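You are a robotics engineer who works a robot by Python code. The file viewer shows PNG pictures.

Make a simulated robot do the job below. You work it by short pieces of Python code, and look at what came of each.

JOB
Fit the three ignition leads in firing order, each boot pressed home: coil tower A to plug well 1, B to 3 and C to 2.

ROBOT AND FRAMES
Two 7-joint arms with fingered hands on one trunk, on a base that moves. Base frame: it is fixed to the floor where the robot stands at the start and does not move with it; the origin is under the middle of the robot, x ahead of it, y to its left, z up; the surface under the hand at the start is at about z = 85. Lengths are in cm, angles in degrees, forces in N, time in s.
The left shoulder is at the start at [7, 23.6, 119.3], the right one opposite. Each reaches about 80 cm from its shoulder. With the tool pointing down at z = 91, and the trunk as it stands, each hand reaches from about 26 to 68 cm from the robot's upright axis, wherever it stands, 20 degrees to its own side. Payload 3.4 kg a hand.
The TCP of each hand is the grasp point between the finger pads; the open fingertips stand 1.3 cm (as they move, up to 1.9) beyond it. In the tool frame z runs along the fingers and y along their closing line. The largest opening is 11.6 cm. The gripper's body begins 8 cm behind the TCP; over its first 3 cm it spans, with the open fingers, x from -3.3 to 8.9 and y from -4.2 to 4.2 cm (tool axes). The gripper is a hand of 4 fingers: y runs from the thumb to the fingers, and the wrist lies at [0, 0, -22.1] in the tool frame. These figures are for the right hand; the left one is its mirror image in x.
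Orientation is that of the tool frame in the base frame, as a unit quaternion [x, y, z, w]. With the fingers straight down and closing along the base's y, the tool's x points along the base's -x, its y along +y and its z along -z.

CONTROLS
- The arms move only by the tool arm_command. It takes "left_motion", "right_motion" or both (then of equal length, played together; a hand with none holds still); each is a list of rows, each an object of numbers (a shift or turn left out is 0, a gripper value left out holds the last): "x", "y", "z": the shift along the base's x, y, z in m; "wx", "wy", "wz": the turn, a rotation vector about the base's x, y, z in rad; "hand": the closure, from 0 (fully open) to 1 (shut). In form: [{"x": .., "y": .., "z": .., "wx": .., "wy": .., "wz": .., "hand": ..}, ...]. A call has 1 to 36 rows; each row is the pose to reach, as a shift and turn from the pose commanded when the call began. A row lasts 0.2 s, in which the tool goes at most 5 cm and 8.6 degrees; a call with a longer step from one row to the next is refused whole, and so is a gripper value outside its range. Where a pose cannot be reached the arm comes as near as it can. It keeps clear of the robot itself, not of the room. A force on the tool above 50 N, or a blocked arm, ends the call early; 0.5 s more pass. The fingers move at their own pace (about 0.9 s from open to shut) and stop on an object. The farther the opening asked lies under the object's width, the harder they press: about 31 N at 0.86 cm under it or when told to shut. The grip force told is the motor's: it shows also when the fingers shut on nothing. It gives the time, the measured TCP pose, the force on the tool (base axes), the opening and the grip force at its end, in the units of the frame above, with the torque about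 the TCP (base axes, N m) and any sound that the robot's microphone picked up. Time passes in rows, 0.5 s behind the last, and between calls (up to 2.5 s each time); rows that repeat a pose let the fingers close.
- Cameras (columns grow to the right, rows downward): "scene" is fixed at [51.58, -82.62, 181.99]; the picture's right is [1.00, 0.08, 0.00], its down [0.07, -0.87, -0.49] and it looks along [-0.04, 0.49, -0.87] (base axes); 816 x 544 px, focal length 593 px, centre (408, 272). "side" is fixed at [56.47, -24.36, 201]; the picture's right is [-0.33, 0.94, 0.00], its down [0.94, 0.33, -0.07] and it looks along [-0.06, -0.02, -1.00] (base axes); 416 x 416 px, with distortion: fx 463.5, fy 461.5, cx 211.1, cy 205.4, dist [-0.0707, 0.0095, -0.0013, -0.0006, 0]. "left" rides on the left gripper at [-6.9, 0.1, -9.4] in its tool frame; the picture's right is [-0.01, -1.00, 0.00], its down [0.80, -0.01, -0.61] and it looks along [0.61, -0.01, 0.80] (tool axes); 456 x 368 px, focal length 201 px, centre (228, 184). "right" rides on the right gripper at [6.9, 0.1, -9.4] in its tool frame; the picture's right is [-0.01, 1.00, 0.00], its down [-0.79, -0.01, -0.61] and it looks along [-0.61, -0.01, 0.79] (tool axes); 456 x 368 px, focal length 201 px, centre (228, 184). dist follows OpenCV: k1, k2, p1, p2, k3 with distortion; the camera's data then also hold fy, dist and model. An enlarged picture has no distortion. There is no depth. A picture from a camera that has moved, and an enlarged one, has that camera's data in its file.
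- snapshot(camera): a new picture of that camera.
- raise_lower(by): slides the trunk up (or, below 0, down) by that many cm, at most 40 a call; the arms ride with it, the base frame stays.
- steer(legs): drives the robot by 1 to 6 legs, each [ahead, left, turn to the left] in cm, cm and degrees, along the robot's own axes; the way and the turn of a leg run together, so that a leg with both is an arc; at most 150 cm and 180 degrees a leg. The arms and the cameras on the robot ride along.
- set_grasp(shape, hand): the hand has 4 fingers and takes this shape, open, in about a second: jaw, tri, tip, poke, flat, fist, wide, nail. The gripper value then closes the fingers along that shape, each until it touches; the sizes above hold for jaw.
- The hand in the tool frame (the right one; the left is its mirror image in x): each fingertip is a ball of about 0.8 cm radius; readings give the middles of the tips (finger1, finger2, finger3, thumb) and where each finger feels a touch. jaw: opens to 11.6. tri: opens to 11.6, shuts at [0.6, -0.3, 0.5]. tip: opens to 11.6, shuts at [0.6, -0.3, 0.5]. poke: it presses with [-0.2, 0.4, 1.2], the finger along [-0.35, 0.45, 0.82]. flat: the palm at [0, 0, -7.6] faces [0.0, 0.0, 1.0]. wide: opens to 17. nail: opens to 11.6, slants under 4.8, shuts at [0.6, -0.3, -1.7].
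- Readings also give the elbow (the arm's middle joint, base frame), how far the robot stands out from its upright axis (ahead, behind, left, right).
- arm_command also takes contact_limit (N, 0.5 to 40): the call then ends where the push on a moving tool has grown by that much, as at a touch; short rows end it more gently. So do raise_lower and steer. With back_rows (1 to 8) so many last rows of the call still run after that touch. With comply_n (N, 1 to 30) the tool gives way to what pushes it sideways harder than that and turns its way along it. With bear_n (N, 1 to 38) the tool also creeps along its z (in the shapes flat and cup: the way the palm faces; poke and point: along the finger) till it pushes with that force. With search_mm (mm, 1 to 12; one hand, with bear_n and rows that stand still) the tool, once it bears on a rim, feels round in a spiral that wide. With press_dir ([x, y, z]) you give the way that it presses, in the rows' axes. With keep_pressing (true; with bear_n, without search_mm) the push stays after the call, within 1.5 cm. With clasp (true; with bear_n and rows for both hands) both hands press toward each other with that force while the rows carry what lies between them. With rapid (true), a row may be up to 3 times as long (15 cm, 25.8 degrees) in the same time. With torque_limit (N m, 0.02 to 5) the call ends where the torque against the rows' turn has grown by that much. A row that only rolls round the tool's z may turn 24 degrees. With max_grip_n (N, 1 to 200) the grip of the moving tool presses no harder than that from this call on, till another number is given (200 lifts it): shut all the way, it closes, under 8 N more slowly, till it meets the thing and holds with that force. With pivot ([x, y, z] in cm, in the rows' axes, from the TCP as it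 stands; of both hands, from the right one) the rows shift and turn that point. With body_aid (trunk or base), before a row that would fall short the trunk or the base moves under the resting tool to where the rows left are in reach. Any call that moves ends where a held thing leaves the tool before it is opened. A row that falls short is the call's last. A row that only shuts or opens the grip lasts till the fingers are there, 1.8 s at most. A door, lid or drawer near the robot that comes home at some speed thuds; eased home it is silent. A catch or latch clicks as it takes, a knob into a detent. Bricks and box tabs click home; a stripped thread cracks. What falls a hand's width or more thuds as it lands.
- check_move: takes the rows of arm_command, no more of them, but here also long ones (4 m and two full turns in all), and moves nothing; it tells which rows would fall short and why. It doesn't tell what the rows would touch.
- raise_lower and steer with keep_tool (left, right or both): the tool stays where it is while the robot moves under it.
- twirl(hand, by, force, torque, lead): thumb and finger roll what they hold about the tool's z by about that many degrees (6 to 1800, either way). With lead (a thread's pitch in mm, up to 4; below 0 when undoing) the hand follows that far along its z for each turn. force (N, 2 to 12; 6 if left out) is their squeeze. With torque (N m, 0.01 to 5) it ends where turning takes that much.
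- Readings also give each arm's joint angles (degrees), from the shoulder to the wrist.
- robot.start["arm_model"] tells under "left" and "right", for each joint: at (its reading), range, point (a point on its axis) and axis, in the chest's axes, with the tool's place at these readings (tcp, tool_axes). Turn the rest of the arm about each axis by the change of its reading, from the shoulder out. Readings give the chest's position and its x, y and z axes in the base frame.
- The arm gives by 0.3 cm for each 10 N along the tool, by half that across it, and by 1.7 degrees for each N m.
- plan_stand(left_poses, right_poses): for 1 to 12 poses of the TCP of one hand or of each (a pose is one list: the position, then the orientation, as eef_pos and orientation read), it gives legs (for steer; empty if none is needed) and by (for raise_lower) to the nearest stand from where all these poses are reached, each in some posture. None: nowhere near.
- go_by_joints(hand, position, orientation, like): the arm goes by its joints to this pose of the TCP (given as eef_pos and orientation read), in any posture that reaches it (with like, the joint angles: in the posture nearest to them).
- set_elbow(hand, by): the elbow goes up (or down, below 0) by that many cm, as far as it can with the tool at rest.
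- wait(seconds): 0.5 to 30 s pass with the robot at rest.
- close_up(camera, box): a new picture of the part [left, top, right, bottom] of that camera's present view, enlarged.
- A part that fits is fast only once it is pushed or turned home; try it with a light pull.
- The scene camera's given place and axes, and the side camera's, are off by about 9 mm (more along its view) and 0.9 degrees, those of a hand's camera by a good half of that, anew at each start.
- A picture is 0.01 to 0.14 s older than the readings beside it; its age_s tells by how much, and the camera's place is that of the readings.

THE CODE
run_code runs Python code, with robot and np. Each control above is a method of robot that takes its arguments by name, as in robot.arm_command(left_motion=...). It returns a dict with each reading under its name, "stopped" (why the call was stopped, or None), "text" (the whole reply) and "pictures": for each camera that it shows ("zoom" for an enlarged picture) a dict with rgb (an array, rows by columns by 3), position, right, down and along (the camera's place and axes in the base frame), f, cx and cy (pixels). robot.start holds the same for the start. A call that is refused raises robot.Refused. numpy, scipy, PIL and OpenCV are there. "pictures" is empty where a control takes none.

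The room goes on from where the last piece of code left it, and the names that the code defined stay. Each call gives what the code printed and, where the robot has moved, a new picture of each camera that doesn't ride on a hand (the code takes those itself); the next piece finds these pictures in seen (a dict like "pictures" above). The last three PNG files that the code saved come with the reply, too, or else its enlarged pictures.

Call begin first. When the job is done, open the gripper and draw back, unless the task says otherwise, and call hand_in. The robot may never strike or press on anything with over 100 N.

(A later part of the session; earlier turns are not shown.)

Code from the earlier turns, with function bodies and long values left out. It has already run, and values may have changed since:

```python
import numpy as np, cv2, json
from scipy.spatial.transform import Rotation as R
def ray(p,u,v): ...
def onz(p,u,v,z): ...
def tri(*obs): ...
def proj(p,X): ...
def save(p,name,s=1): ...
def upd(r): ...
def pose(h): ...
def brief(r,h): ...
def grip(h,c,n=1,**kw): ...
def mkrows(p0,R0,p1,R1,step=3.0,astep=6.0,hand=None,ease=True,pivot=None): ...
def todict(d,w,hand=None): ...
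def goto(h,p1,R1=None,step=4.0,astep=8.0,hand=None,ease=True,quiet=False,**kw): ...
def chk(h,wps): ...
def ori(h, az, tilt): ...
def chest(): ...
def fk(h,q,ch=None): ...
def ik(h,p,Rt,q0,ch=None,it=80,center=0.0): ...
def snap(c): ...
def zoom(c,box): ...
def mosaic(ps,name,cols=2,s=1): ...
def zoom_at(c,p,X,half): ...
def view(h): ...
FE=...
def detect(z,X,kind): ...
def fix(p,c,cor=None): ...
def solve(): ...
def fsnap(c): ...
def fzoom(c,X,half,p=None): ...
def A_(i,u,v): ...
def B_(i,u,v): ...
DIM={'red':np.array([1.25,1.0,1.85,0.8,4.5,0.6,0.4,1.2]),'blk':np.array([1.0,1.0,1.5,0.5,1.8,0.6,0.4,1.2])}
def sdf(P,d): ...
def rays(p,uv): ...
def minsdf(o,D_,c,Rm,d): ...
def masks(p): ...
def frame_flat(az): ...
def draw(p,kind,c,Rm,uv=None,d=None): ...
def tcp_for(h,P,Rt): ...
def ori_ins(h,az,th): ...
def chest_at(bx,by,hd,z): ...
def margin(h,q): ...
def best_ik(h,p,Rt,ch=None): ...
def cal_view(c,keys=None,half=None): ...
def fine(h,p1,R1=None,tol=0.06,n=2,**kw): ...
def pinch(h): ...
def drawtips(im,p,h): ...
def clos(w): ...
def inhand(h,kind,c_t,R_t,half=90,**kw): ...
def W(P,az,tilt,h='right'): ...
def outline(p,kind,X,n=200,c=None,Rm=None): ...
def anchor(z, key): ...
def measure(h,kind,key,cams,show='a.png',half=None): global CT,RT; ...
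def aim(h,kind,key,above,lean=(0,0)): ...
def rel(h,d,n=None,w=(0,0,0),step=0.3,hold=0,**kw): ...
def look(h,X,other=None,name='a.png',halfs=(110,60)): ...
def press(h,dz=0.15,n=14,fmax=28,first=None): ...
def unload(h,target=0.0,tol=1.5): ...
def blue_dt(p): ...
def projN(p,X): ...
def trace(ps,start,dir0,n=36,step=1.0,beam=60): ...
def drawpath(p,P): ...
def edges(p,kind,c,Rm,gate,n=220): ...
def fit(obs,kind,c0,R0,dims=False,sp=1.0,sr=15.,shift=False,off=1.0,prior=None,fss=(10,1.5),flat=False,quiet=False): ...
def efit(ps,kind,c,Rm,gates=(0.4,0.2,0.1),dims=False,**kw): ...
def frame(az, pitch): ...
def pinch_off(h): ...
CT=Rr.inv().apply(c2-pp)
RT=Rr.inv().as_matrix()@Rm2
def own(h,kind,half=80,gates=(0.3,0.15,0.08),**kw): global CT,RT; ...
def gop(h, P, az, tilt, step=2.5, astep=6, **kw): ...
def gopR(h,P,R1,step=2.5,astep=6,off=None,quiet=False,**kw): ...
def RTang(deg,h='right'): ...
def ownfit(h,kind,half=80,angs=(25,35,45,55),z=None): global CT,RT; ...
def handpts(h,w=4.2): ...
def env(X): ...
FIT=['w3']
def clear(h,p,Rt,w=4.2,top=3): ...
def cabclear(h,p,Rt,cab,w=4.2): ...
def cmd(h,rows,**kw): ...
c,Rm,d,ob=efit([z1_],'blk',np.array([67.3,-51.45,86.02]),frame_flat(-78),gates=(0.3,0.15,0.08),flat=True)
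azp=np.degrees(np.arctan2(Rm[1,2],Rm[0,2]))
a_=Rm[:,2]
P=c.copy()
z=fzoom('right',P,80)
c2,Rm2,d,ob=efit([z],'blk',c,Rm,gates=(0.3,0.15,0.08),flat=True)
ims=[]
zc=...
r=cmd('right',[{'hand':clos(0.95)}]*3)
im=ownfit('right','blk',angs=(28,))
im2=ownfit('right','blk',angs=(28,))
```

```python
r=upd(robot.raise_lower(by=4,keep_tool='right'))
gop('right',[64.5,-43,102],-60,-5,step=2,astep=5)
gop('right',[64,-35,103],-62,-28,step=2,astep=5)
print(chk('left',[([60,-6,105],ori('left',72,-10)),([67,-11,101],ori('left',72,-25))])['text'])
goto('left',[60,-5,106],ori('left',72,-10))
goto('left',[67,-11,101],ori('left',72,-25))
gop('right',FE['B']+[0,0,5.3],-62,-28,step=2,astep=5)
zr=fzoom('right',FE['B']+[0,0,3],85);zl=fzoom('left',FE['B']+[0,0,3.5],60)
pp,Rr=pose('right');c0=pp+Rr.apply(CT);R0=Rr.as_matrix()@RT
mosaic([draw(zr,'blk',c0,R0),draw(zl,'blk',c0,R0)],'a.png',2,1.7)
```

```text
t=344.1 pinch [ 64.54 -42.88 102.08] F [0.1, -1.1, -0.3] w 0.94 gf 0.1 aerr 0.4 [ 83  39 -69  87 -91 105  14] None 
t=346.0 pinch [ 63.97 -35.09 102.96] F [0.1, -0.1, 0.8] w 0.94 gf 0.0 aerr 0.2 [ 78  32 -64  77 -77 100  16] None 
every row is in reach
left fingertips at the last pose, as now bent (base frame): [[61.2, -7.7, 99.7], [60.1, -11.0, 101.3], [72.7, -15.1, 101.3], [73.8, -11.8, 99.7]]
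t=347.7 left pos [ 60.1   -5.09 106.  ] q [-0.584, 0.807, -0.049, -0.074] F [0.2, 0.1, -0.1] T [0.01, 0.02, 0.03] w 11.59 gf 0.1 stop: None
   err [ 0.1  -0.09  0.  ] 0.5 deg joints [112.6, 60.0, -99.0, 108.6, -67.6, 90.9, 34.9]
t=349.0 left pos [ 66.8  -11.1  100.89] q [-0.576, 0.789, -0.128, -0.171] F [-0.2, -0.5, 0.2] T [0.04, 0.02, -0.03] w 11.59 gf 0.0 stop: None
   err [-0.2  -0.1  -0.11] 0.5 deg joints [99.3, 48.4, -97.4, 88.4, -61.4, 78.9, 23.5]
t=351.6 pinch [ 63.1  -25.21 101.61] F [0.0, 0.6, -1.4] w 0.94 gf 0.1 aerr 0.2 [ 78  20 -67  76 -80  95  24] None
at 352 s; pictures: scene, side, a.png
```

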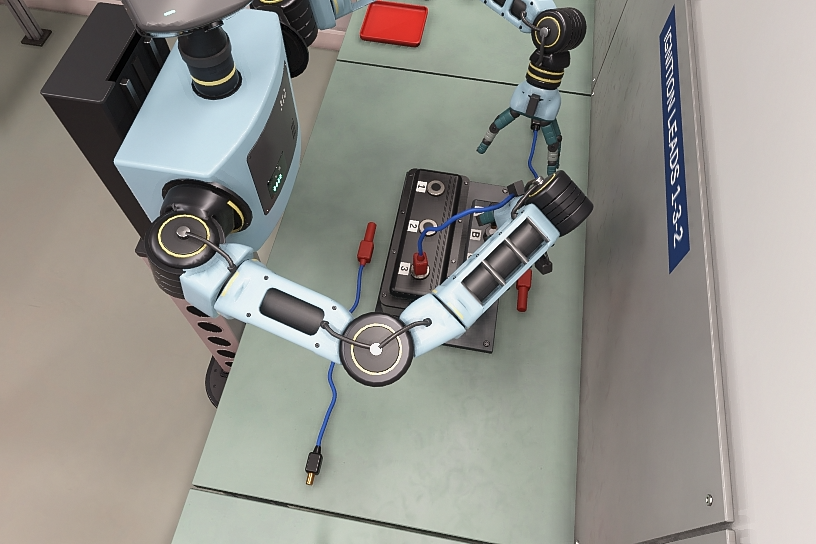

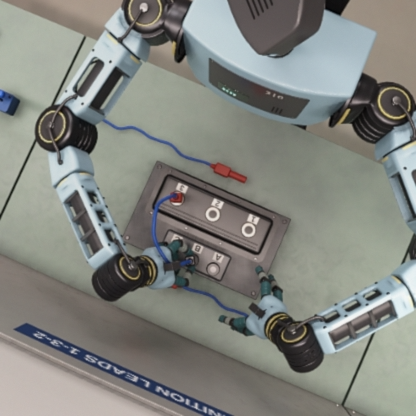

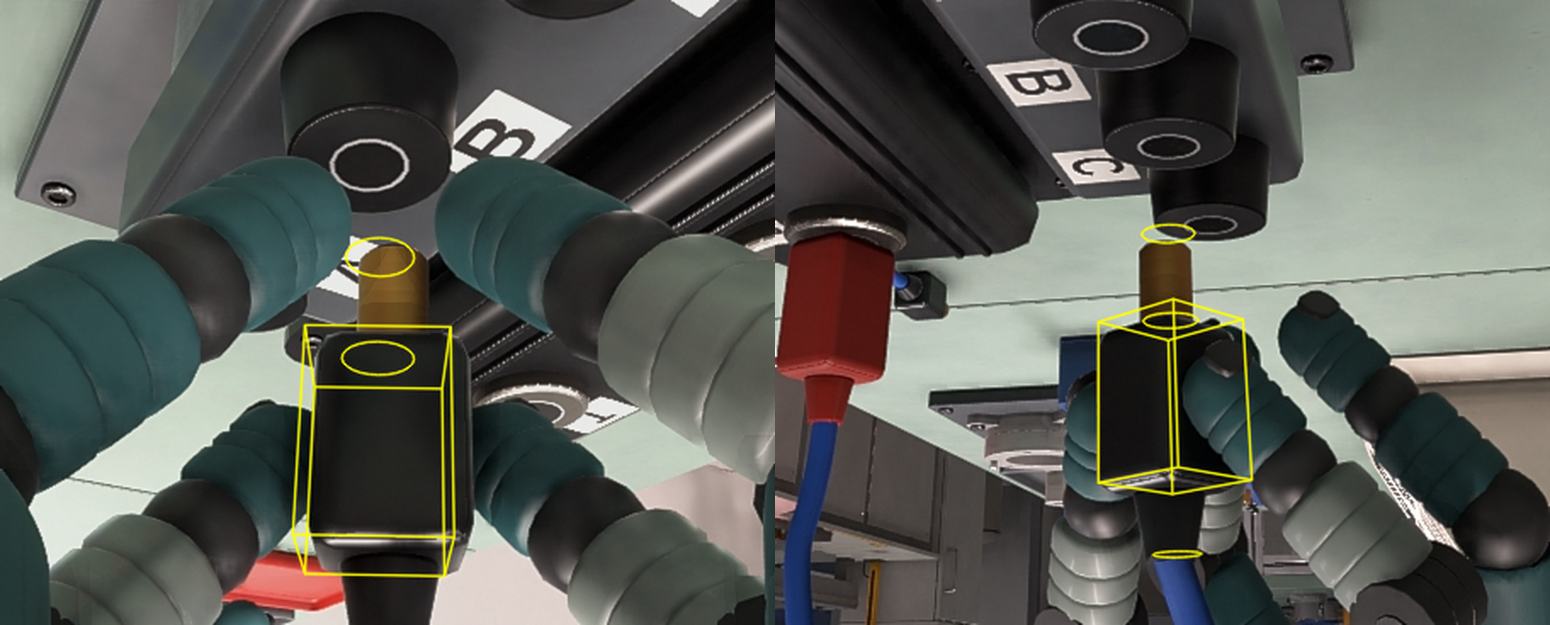

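```python
ANC={}
def measure(h,kind,key,cams,show='a.png',gates=(0.3,0.15,0.08),halfs=None):
    global CT,RT
    pp,Rr=pose(h);c0=pp+Rr.apply(CT);R0=Rr.as_matrix()@RT
    zs=[]
    for cn in cams:
        p=fsnap(cn);top=c0-R0[:,2]*(DIM[kind][2]+1.3);bot=FE[key]-[0,0,1.2];mid=(top+bot)/2
        H,W_=p['rgb'].shape[:2];e=np.abs(proj(p,top)-proj(p,bot))/2
        hw=np.clip(max(e[0]*1.3,e[1]*W_/H*1.12),W_/12,W_/3)
        z=fzoom(cn,mid,hw,p);z2,e=anchor(z,key)
        if e is None and (cn,key) in ANC:
            z2=dict(z);z2['position']=z['position']+ANC[cn,key]
        if e is not None:ANC[cn,key]=e
        print('  ',cn,'anchor',e);zs.append(z2)
    c,Rm=c0,R0
    for g in gates:
        ob=[]
        for z in zs:
            uv=outline(z,kind,c,n=120)
            if len(uv):uv=uv[np.abs(minsdf(z['position'],rays(z,uv),c,Rm,DIM[kind]))<g]
            ob.append((z,np.r_[edges(z,kind,c,Rm,g,n=120),uv] if kind=='blk' else uv))
        c,Rm,_=fit(ob,kind,c,Rm,off=0.5,fss=(g/0.09,),quiet=g!=gates[-1])
    CT=Rr.inv().apply(c-pp);RT=Rr.inv().as_matrix()@Rm
    tip=c+Rm[:,2]*(DIM[kind][2]+DIM[kind][4])
    print('  tip-hole',tip-FE[key],'axis',Rm[:,2],'tilt %.1f'%np.degrees(np.arccos(-Rm[2,2])),'CT',CT,'axis in tool',RT[:,2])
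    if show:
        ims=[]
        for z,uv in ob:
            im=draw(z,kind,c,Rm,uv);Q=projN(z,np.array([FE[key],FE[key]+[0,0,3]]))[0];cv2.line(im,tuple(Q[0].astype(int)),tuple(Q[1].astype(int)),(255,0,255),1);ims.append(im)
        mosaic(ims,show,len(ims),1.7 if len(ims)<3 else 0.8)
    return c,Rm,tip
measure('right','blk','B',['right','left'],show='b.png')
r=goto('right',*aim('right','blk','B',0.9),step=1,astep=4)
c,Rm,tip=measure('right','blk','B',['right','left'],gates=(0.2,0.12,0.07))
```

```text
right anchor [-0.22 -0.18 -0.07]
   left anchor [-0.07 -0.01  0.07]
  fit: med |e| 0.023 cm, inliers 1.00 
  tip-hole [-0.24 -0.48  2.1 ] axis [-0.07 -0.13 -0.99] tilt 8.6 CT [-1.81 -0.1   0.38] axis in tool [0.54 0.12 0.83]
t=352.7 right pos [ 63.81 -27.06 100.02] q [0.828, -0.481, -0.212, -0.195] F [0.3, 0.3, -0.8] T [0.0, 0.04, 0.0] w 0.94 gf 0.1 stop: None
   err [-0.03 -0.2   0.25] 0.3 deg joints [72.6, 25.1, -64.1, 82.3, -80.1, 87.4, 20.5]
   right anchor [-0.26 -0.19 -0.11]
   left anchor None
  fit: med |e| 0.020 cm, inliers 1.00 
  tip-hole [-0.07 -0.1   1.02] axis [ 0.03  0.03 -1.  ] tilt 2.1 CT [-1.81  0.02  0.52] axis in tool [0.53 0.08 0.84]
at 353 s; pictures: scene, side, b.png, a.png
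```

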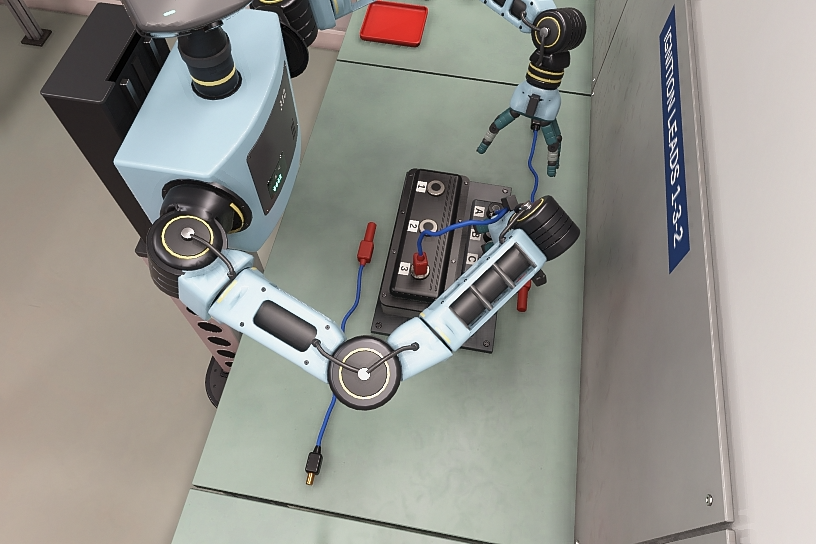

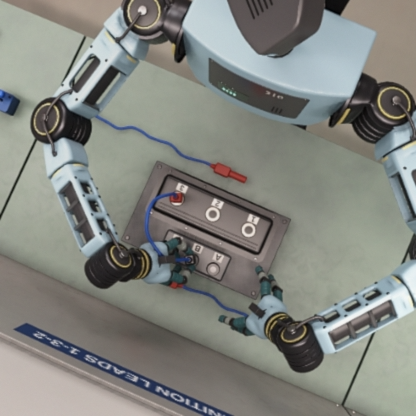

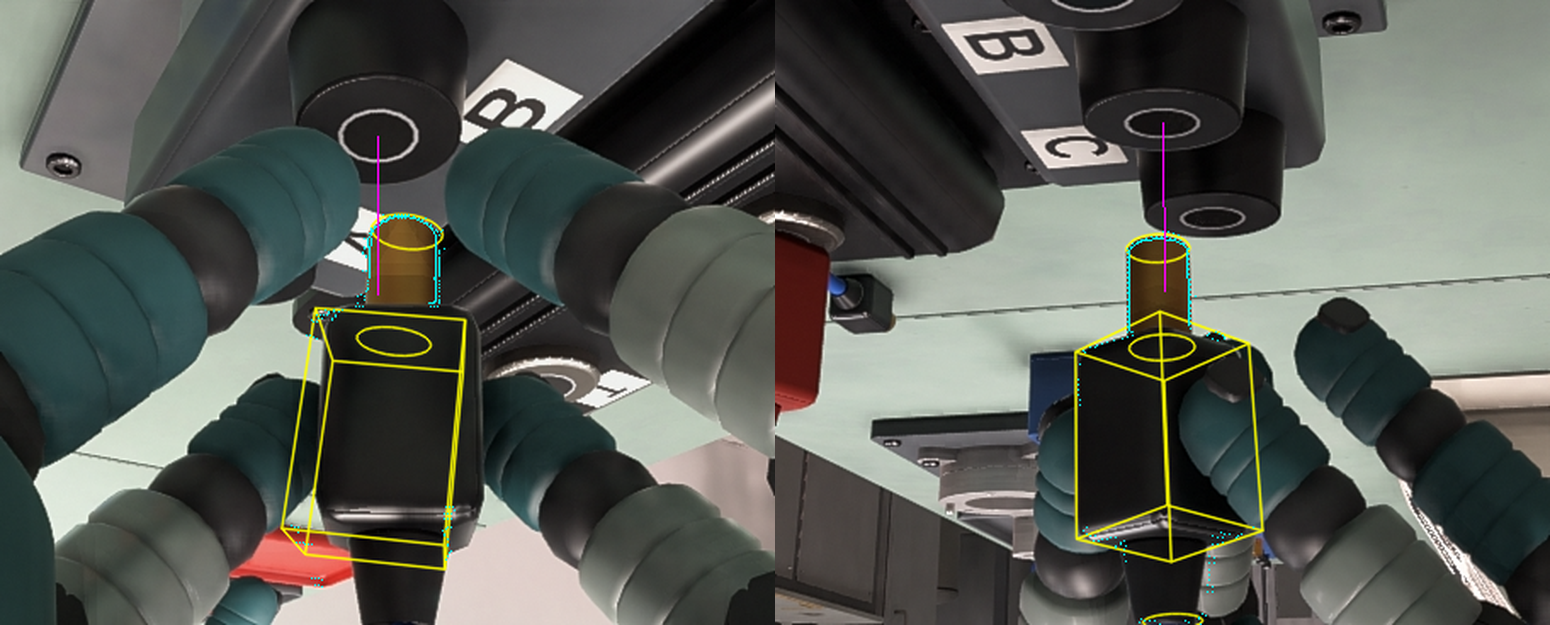

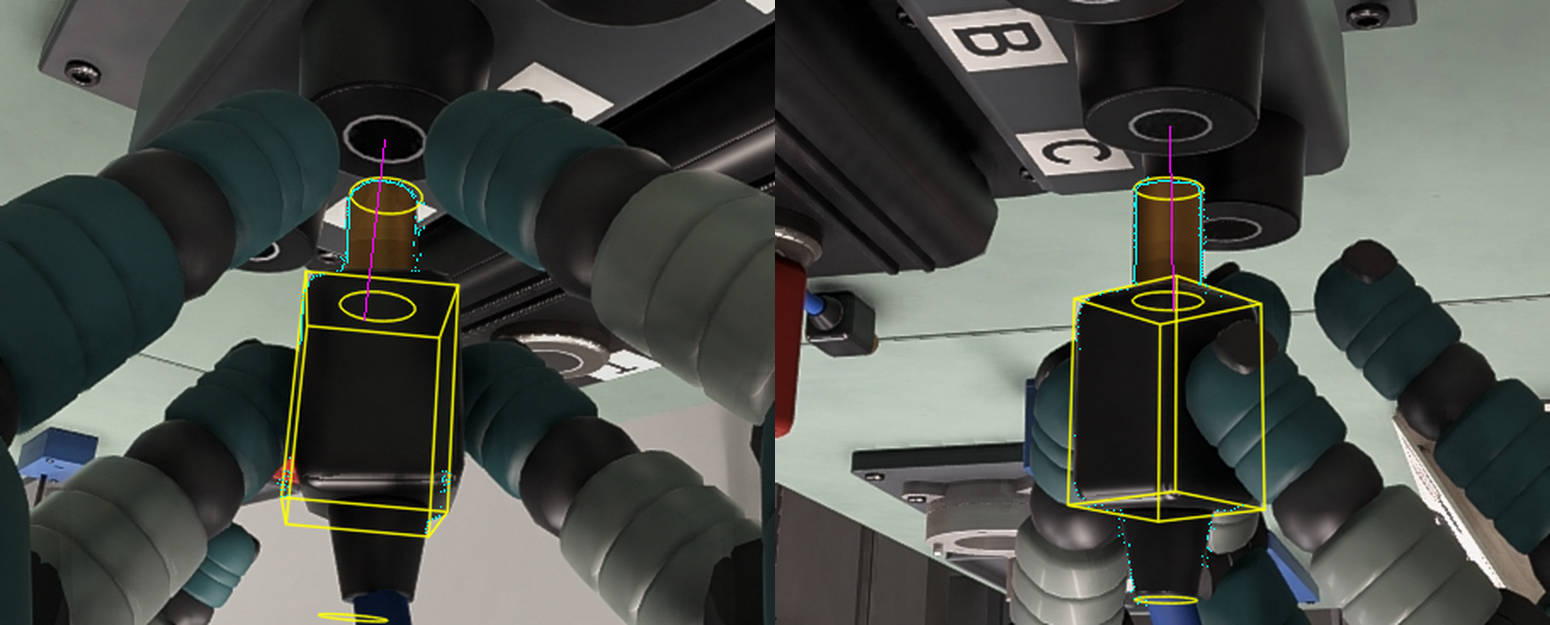

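```python
LAST={}
def views(h,kind,key,cams):
    pp,Rr=pose(h);c0=pp+Rr.apply(CT);R0=Rr.as_matrix()@RT;zs=[]
    for cn in cams:
        p=fsnap(cn);top=c0-R0[:,2]*(DIM[kind][2]+1.7);bot=FE[key]-[0,0,1.2];mid=(top+bot)/2
        H,W_=p['rgb'].shape[:2];e=np.abs(proj(p,top)-proj(p,bot))/2
        hw=np.clip(max(e[0]*1.3,e[1]*W_/H*1.15),W_/12,W_/3)
        z=fzoom(cn,mid,hw,p);z2,e=anchor(z,key)
        if e is None and (cn,key) in ANC:
            z2=dict(z);z2['position']=z['position']+ANC[cn,key]
        if e is not None:ANC[cn,key]=e
        print('  ',cn,'anchor',e);zs.append(z2)
    return zs,c0,R0
def bright(p,g=0.6):
    q=dict(p);q['rgb']=(255*(p['rgb']/255.)**g).astype(np.uint8);return q
def measure(h,kind,key,cams,show='a.png',gates=(0.35,0.18,0.08),zs=None,sq=0.012):
    global CT,RT
    pp,Rr=pose(h);c0=pp+Rr.apply(CT);R0=Rr.as_matrix()@RT
    if zs is None:zs,_,_=views(h,kind,key,cams)
    LAST['zs']=zs;c,Rm=c0,R0
    pr=lambda c,Rm:np.array([(Rm[:,0]@Rr.apply([1,0,0]))/sq,(Rm[:,0]@Rr.apply([0,0,1]))/sq])*4
    for gi,g in enumerate(gates):
        ob=[]
        for z in zs:
            uv=outline(z,kind,c,n=120)
            if len(uv):
                D_=rays(z,uv);uv=uv[np.abs(minsdf(z['position'],D_,c,Rm,DIM[kind]))<(0.6 if gi==0 else g)]
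                if kind=='blk' and len(uv): # keep only the free part of the pin
                    t_=proj(z,c+Rm[:,2]*3.3);b_=proj(z,c+Rm[:,2]*1.5);s_=(uv-t_)@(b_-t_)/np.sum((b_-t_)**2);uv=uv[s_<0.6]
            ob.append((z,np.r_[edges(z,kind,c,Rm,g,n=120),uv] if (kind=='blk' and gi>0) else uv))
        c,Rm,_=fit(ob,kind,c,Rm,off=0.5,fss=(g/0.09,),quiet=g!=gates[-1],prior=pr,sr=1.0 if (gi==0 and kind=='blk') else 8)
    CT=Rr.inv().apply(c-pp);RT=Rr.inv().as_matrix()@Rm
    tip=c+Rm[:,2]*(DIM[kind][2]+DIM[kind][4])
    print('  tip-hole',tip-FE[key],'axis',Rm[:,2],'tilt %.1f'%np.degrees(np.arccos(-Rm[2,2])),'CT',CT,'axis in tool',RT[:,2])
    if show:
        ims=[]
        for z,uv in ob:
            im=draw(bright(z),kind,c,Rm,uv);Q=projN(z,np.array([FE[key],FE[key]+[0,0,7]]))[0];cv2.line(im,tuple(Q[0].astype(int)),tuple(Q[1].astype(int)),(255,0,255),1);ims.append(im)
        mosaic(ims,show,len(ims),1.7 if len(ims)<3 else 0.8)
    return c,Rm,tip
RT=RTang(31);CT=np.array([-1.8,0.1,0.45])
c,Rm,tip=measure('right','blk','B',['right','left'])
```

```text
right anchor [-0.26 -0.2  -0.11]
   left anchor [-0.08 -0.    0.06]
  fit: med |e| 0.024 cm, inliers 1.00 
  tip-hole [-0.05  0.02  1.  ] axis [ 0.05  0.13 -0.99] tilt 7.9 CT [-1.66  0.19  0.46] axis in tool [0.47 0.01 0.88]
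at 353 s; pictures: a.png
```

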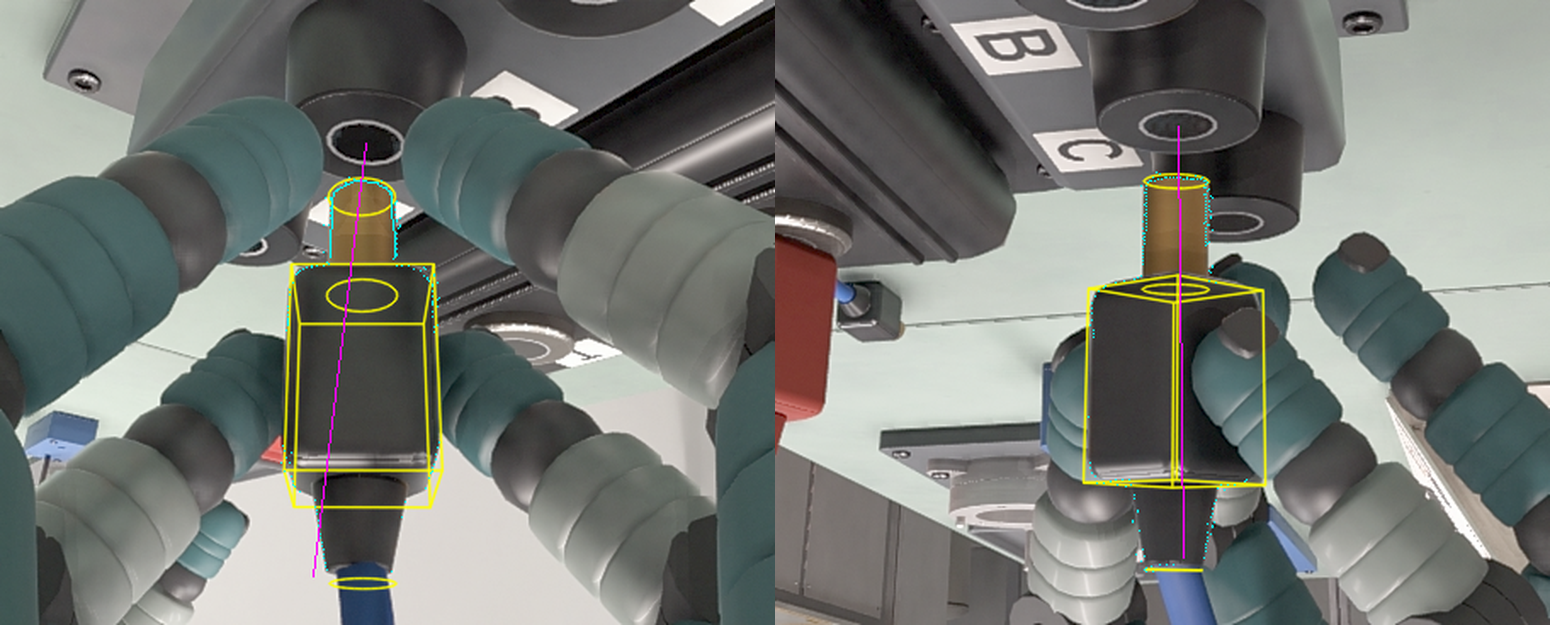

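```python
r=goto('right',*aim('right','blk','B',0.6),step=1,astep=4)
c,Rm,tip=measure('right','blk','B',['right','left'],gates=(0.25,0.12,0.07))
```

```text
t=353.8 right pos [ 63.87 -26.77  99.58] q [0.833, -0.497, -0.205, -0.131] F [0.8, -0.6, -0.5] T [-0.02, 0.0, 0.03] w 0.94 gf 0.1 stop: None
   err [-0.15 -0.05 -0.19] 0.4 deg joints [76.5, 19.8, -67.3, 75.9, -81.1, 92.7, 22.9]
   right anchor None
   left anchor None
  fit: med |e| 0.019 cm, inliers 1.00 
  tip-hole [ 0.14 -0.1   0.48] axis [ 0.02 -0.02 -1.  ] tilt 1.6 CT [-1.62 -0.03  0.37] axis in tool [0.5  0.01 0.87]
at 354 s; pictures: scene, side, a.png
```

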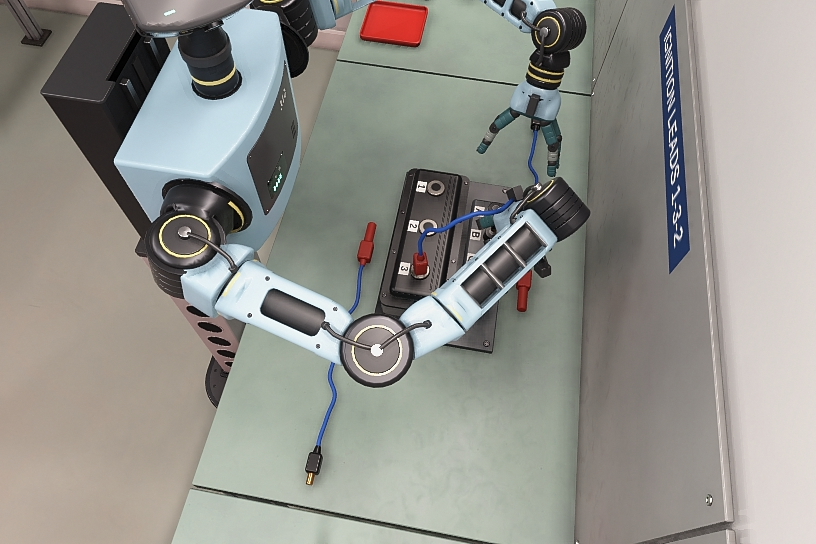

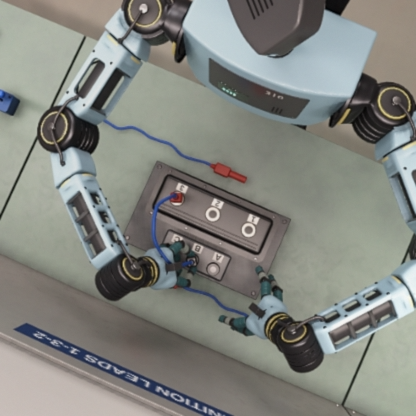

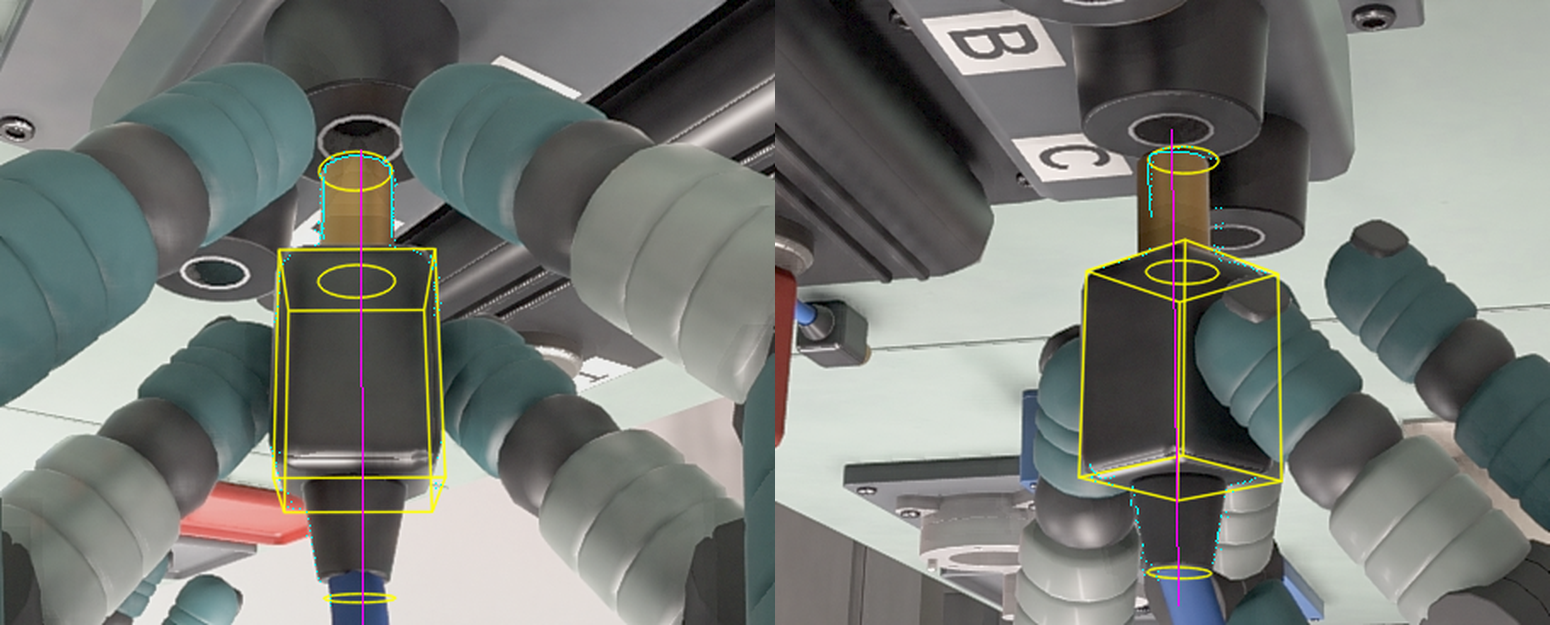

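```python
r=rel('right',[-0.02,0,-1.3],step=0.13,hold=3,contact_limit=4)
print(pinch('right'))
mosaic([bright(fzoom('right',FE['B']+[0,0,1.5],75)),bright(fzoom('left',FE['B']+[0,0,2],42))],'a.png',2,1.7)
```

```text
t=356.9 right pos [ 63.91 -26.75  98.6 ] q [0.833, -0.497, -0.205, -0.131] F [0.4, -1.6, -0.3] T [-0.05, 0.02, 0.03] w 0.94 gf 0.0 stop: stopped in row 13 (right hand): the force on the tool changed by as much as was asked; the commanded pose now lies on the row's line, as far along as the tool got
      right_mean force: [0.78, -1.21, 3.23]
      stopped in row 13 (right hand): the force on the tool changed by as much as was asked; the commanded pose now lies on the row's line, as far along as the tool got
[ 63.21 -25.    99.13]
at 357 s; pictures: scene, side, a.png
```

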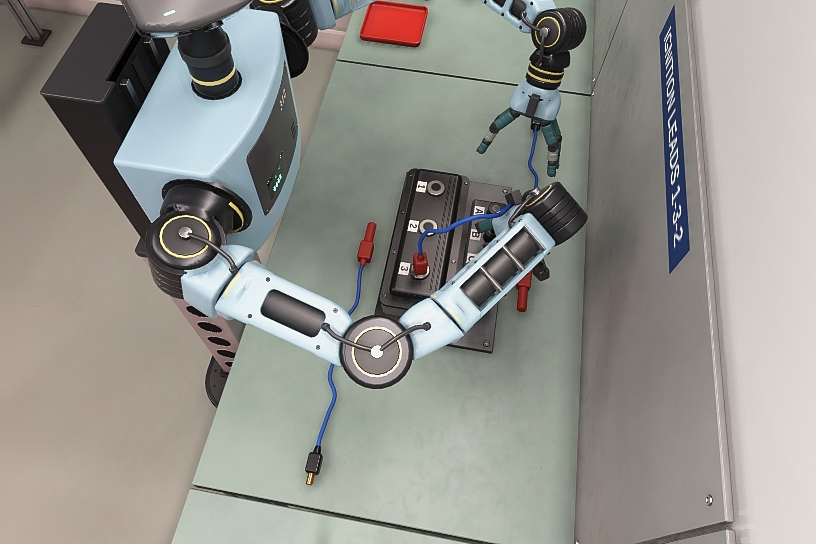

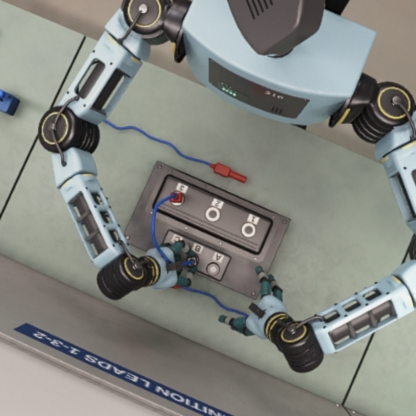

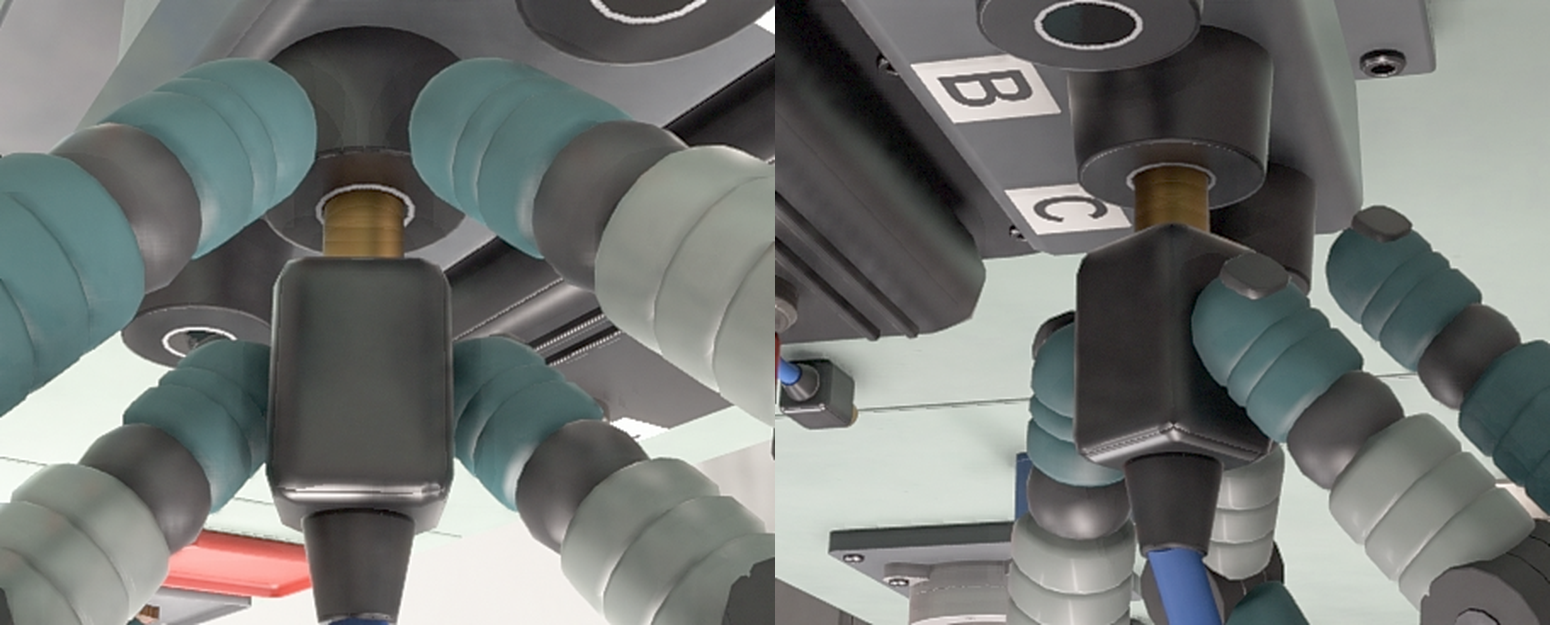

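```python
r=cmd('right',[{'hand':clos(0.5)}]*3+[{'hand':1.0}]*3);brief(r,'right');print(r['right_touch'],r['right_fingertips'],r['right_mean force'])
def press(h,dz=0.15,n=25,fmax=28,first=None,after=6):
    snapped=None
    for i in range(n):
        r=cmd(h,[todict([0,0,-(first if(first and i==0) else dz)*s],[0,0,0]) for s in(.5,1,1,1,1)],force_ok=True)
        extra=[l for l in r['text'].split('\n') if not l.startswith(('left','right','time','trunk','robot x','stands','chest'))]
        print('  pinch',pinch(h),'F',r[h+'_mean force'],'T',r[h+'_ft_torque'],'w',r[h+'_width'],extra or '')
        if any('heard' in e for e in extra) and snapped is None:snapped=i
        f=r[h+'_mean force']
        if r['stopped'] or f[2]>fmax or np.hypot(f[0],f[1])>9 or(snapped is not None and i>=snapped+after):break
    return r
r=press('right',dz=0.18,fmax=27)
print(r['right_touch'],r['right_fingertips'])
mosaic([bright(fzoom('right',FE['B']+[0,0,1.5],75)),bright(fzoom('left',FE['B']+[0,0,2],42))],'a.png',2,1.7)
```

```text
t=370.9 right pos [ 63.91 -26.72  98.61] q [0.833, -0.497, -0.205, -0.131] F [0.0, -1.3, -1.0] T [-0.03, -0.01, 0.02] w 0.96 gf 30.6 stop: None
[None, [-1.91, 1.1, 0.49], [-1.85, -1.09, 0.48], None] [[1.93, 0.4, 0.16], [-1.9, 1.59, 0.51], [-1.95, -1.45, 0.48], [1.97, -0.52, 0.13]] [0.15, -0.5, -0.72]
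  pinch [ 63.23 -25.02  99.11] F [-0.25, -0.05, 3.52] T [0.07, 0.03, -0.01] w 0.96 
  pinch [ 63.3  -24.92  98.97] F [0.76, 0.22, 5.0] T [0.07, 0.05, -0.02] w 0.96 
  pinch [ 63.27 -24.89  98.7 ] F [0.74, -0.1, 3.08] T [0.08, 0.03, 0.02] w 0.96 
  pinch [ 63.16 -24.93  98.54] F [1.85, 1.02, 4.42] T [0.09, 0.03, 0.01] w 0.96 
  pinch [ 63.22 -24.94  98.5 ] F [1.89, 0.8, 7.14] T [0.15, 0.06, -0.01] w 0.96 
  pinch [ 63.27 -24.99  98.39] F [1.05, 0.1, 9.34] T [0.16, 0.1, 0.0] w 0.97 
  pinch [ 63.24 -24.96  98.36] F [1.53, 0.43, 10.51] T [0.17, 0.08, 0.02] w 0.97 
  pinch [ 63.25 -24.97  98.21] F [1.4, 0.38, 13.97] T [0.26, 0.08, -0.02] w 0.97 
  pinch [ 63.23 -24.95  97.94] F [0.15, -0.67, 11.0] T [0.16, 0.12, 0.05] w 0.97 ['heard: snap']
  pinch [ 63.28 -24.96  97.81] F [0.57, -0.11, 12.17] T [0.23, 0.1, 0.01] w 0.97 
  pinch [ 63.28 -24.96  97.78] F [0.21, -0.74, 16.18] T [0.29, 0.17, 0.04] w 0.95 
  pinch [ 63.27 -24.96  97.77] F [1.96, -1.05, 19.16] T [0.34, 0.2, 0.01] w 0.95 
  pinch [ 63.26 -24.89  97.77] F [1.21, -2.34, 23.67] T [0.4, 0.22, 0.03] w 0.96 
  pinch [ 63.26 -24.89  97.77] F [1.07, -1.2, 25.64] T [0.39, 0.21, 0.03] w 0.96 
  pinch [ 63.24 -24.9   97.75] F [2.63, -0.89, 30.24] T [0.42, 0.25, 0.04] w 0.97 
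[None, [-1.93, 1.18, 0.46], [-1.9, -1.14, 0.45], None] [[1.93, 0.4, 0.16], [-1.92, 1.42, 0.4], [-1.95, -1.45, 0.48], [1.97, -0.52, 0.13]]
at 389 s; pictures: scene, side, a.png
```

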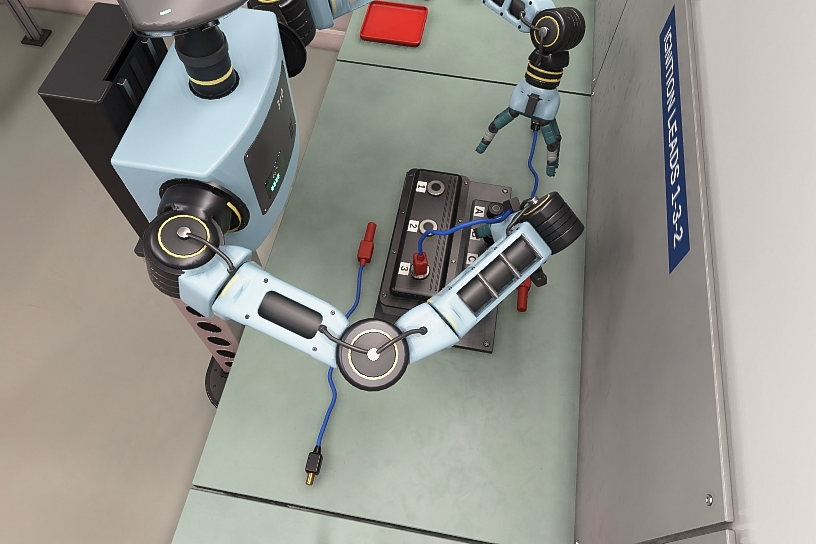

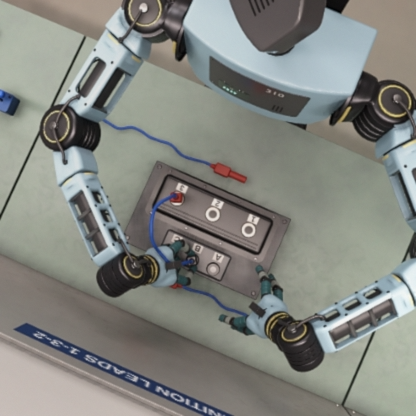

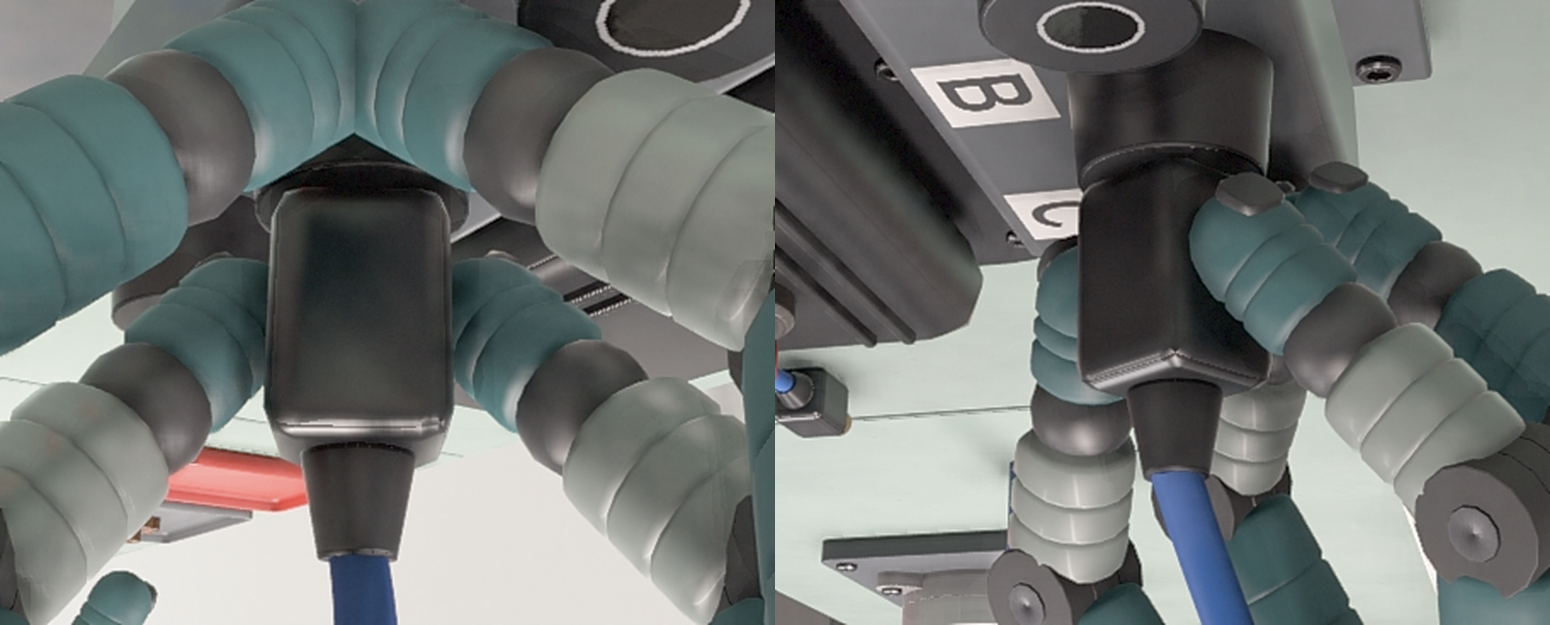

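```python
unload('right');unload('right',-5);unload('right',0)
r=cmd('right',[{'hand':1.0}]*3,max_grip_n=2);brief(r,'right');print(r['right_fingertips'])
p0,R0=pose('right');P=pinch('right')
Rn=R0*R.from_euler('y',14,degrees=True);print(Rn.apply([0,0,1]),R0.apply([0,0,1]))
r=gopR('right',P+[0,0,0.15],Rn,astep=3);print(r['right_ft_torque'])
mosaic([bright(fzoom('right',FE['B']+[0,0,1.5],75)),bright(fzoom('left',FE['B']+[0,0,2],42))],'a.png',2,1.7)
```

```text
pinch [ 63.26 -24.9   97.8 ] F [-0.26, -0.46, 16.5] []
  pinch [ 63.24 -24.99  98.01] F [1.52, -2.59, 4.11] []
  pinch [ 63.25 -25.    98.03] F [0.39, -0.95, -0.71] []
  pinch [ 63.24 -25.    98.05] F [1.45, -1.18, -3.91] []
  pinch [ 63.25 -24.99  98.04] F [-0.79, -1.58, -2.58] []
  pinch [ 63.26 -24.99  98.02] F [-1.27, -1.57, 0.05] []
t=399.0 right pos [ 63.97 -26.74  97.26] q [0.833, -0.497, -0.206, -0.132] F [0.2, -1.1, 1.3] T [0.01, 0.04, 0.08] w 0.85 gf 2.2 stop: None
[[1.93, 0.73, 0.14], [-1.91, 1.6, 0.57], [-1.96, -1.6, 0.44], [1.79, -0.84, 0.39]]
[-0.1   0.22 -0.97] [-0.21  0.42 -0.88]
t=401.2 pinch [ 63.23 -25.05  97.9 ] F [0.1, -0.8, 0.8] w 1.04 gf 2.0 aerr 0.3 [ 80  18 -74  80 -90  93  29] None 
[-0.01, 0.05, 0.05]
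at 402 s; pictures: scene, side, a.png
```

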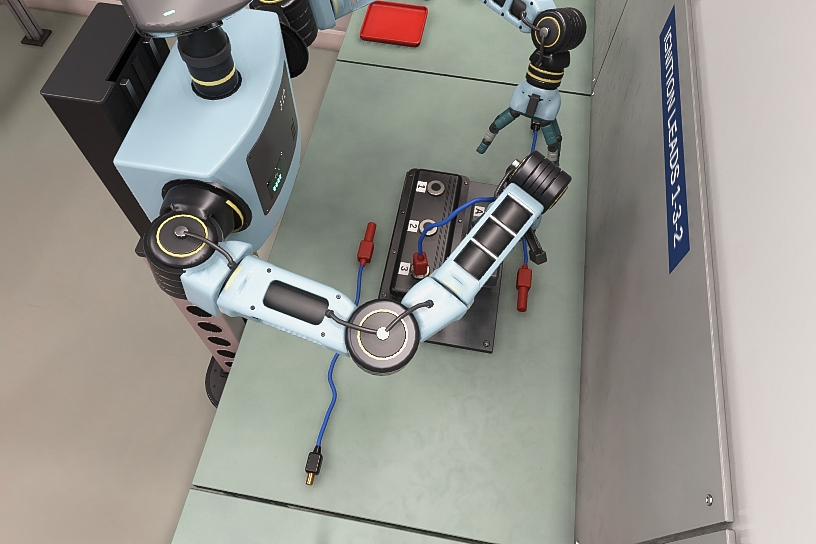

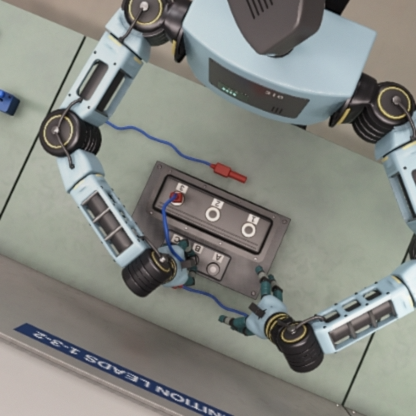

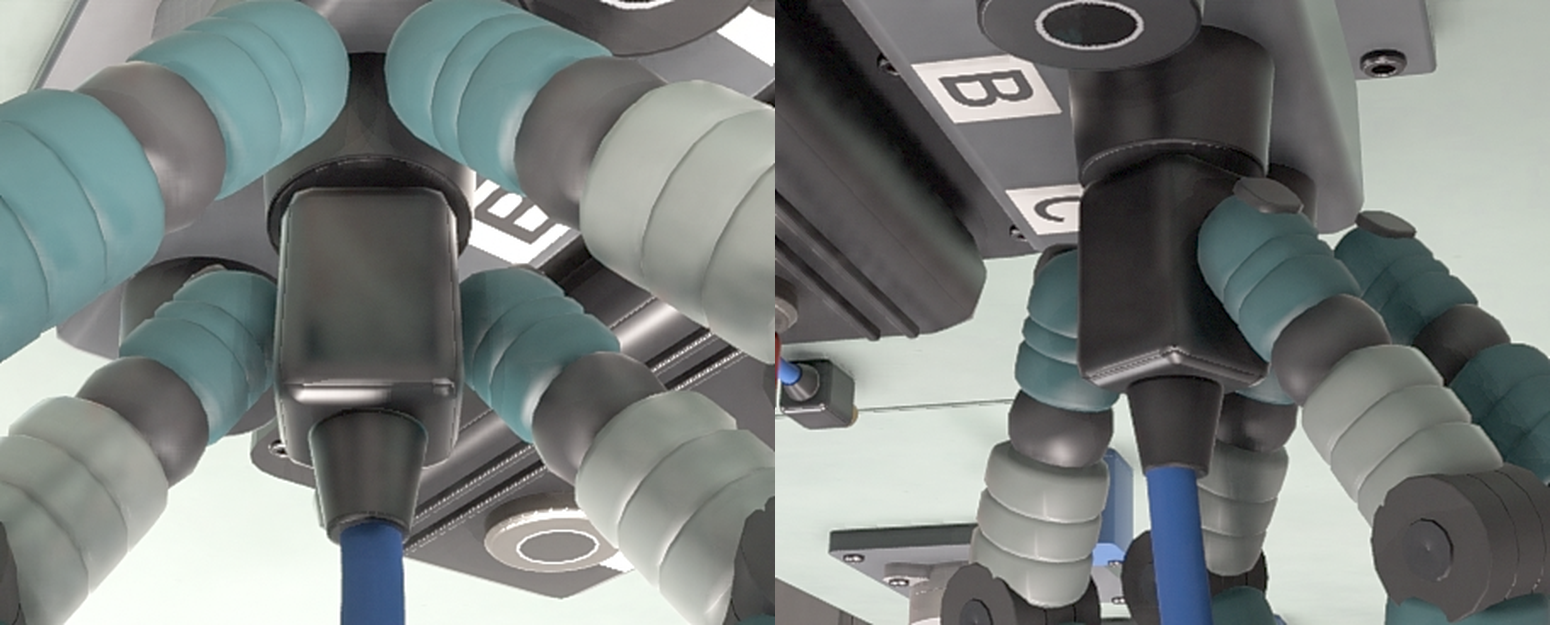

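```python
r=cmd('right',[{'hand':clos(3.6)}]*3,max_grip_n=200);brief(r,'right');print(r.get('right_touch'),r['right_fingertips'])
rel('right',[0.5,-1.0,1.2],step=0.4)
rel('right',[2.5,-4,3],step=1)
gop('right',[68,-42,106],-70,-10)
FIT.append('B')
X=np.array([58,-29,103]);a=fzoom('scene',X,140);b=fzoom('side',X,70);l=fsnap('left');rr=fsnap('right')
cab,cst=trace([a,b,l,rr],FE['w3']+[0,0,5.1],[0,0,1],n=36);print(cst);print(cab[::3].round(1))
mosaic([drawpath(a,cab),drawpath(b,cab),drawpath(l,cab),drawpath(rr,cab)],'a.png',2,1.1)
```

```text
t=405.2 right pos [ 64.07 -26.74  98.08] q [0.853, -0.506, -0.102, -0.069] F [3.0, 0.5, 5.9] T [-0.21, 0.06, 0.08] w 3.72 gf 0.0 stop: None
[[2.31, 3.1, 1.33], None, None, None] [[1.86, 2.74, 0.31], [-1.87, 2.68, 0.47], [-1.93, -2.61, 0.53], [1.77, -2.59, 0.46]]
t=406.7 right pos [ 64.59 -27.66  99.16] q [0.852, -0.508, -0.103, -0.073] F [-0.6, -1.2, 0.0] T [0.01, -0.02, 0.0] w 3.63 gf 0.0 stop: None
t=408.3 right pos [ 66.91 -31.68 102.14] q [0.852, -0.508, -0.104, -0.073] F [0.2, -0.1, 0.0] T [0.02, 0.02, 0.01] w 3.63 gf 0.1 stop: None
t=410.4 pinch [ 68.11 -42.12 106.08] F [0.4, 0.2, -0.5] w 3.63 gf 0.0 aerr 0.3 [ 89  33 -70  73 -87 106  18] None 
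73.86044708182301
[[ 50.8 -33.4  99.7]
 [ 50.6 -33.3 102.7]
 [ 51.1 -33.  105.6]
 [ 52.2 -33.3 108.3]
 [ 54.4 -33.9 110.3]
 [ 56.  -33.3 112.7]
 [ 58.  -32.3 114.7]
 [ 59.8 -30.8 116.7]
 [ 61.3 -29.2 118.7]
 [ 62.2 -27.3 120.8]
 [ 62.5 -25.6 123.2]
 [ 61.6 -25.1 126.1]
 [ 61.2 -25.  129. ]]
at 410 s; pictures: scene, side, a.png
```

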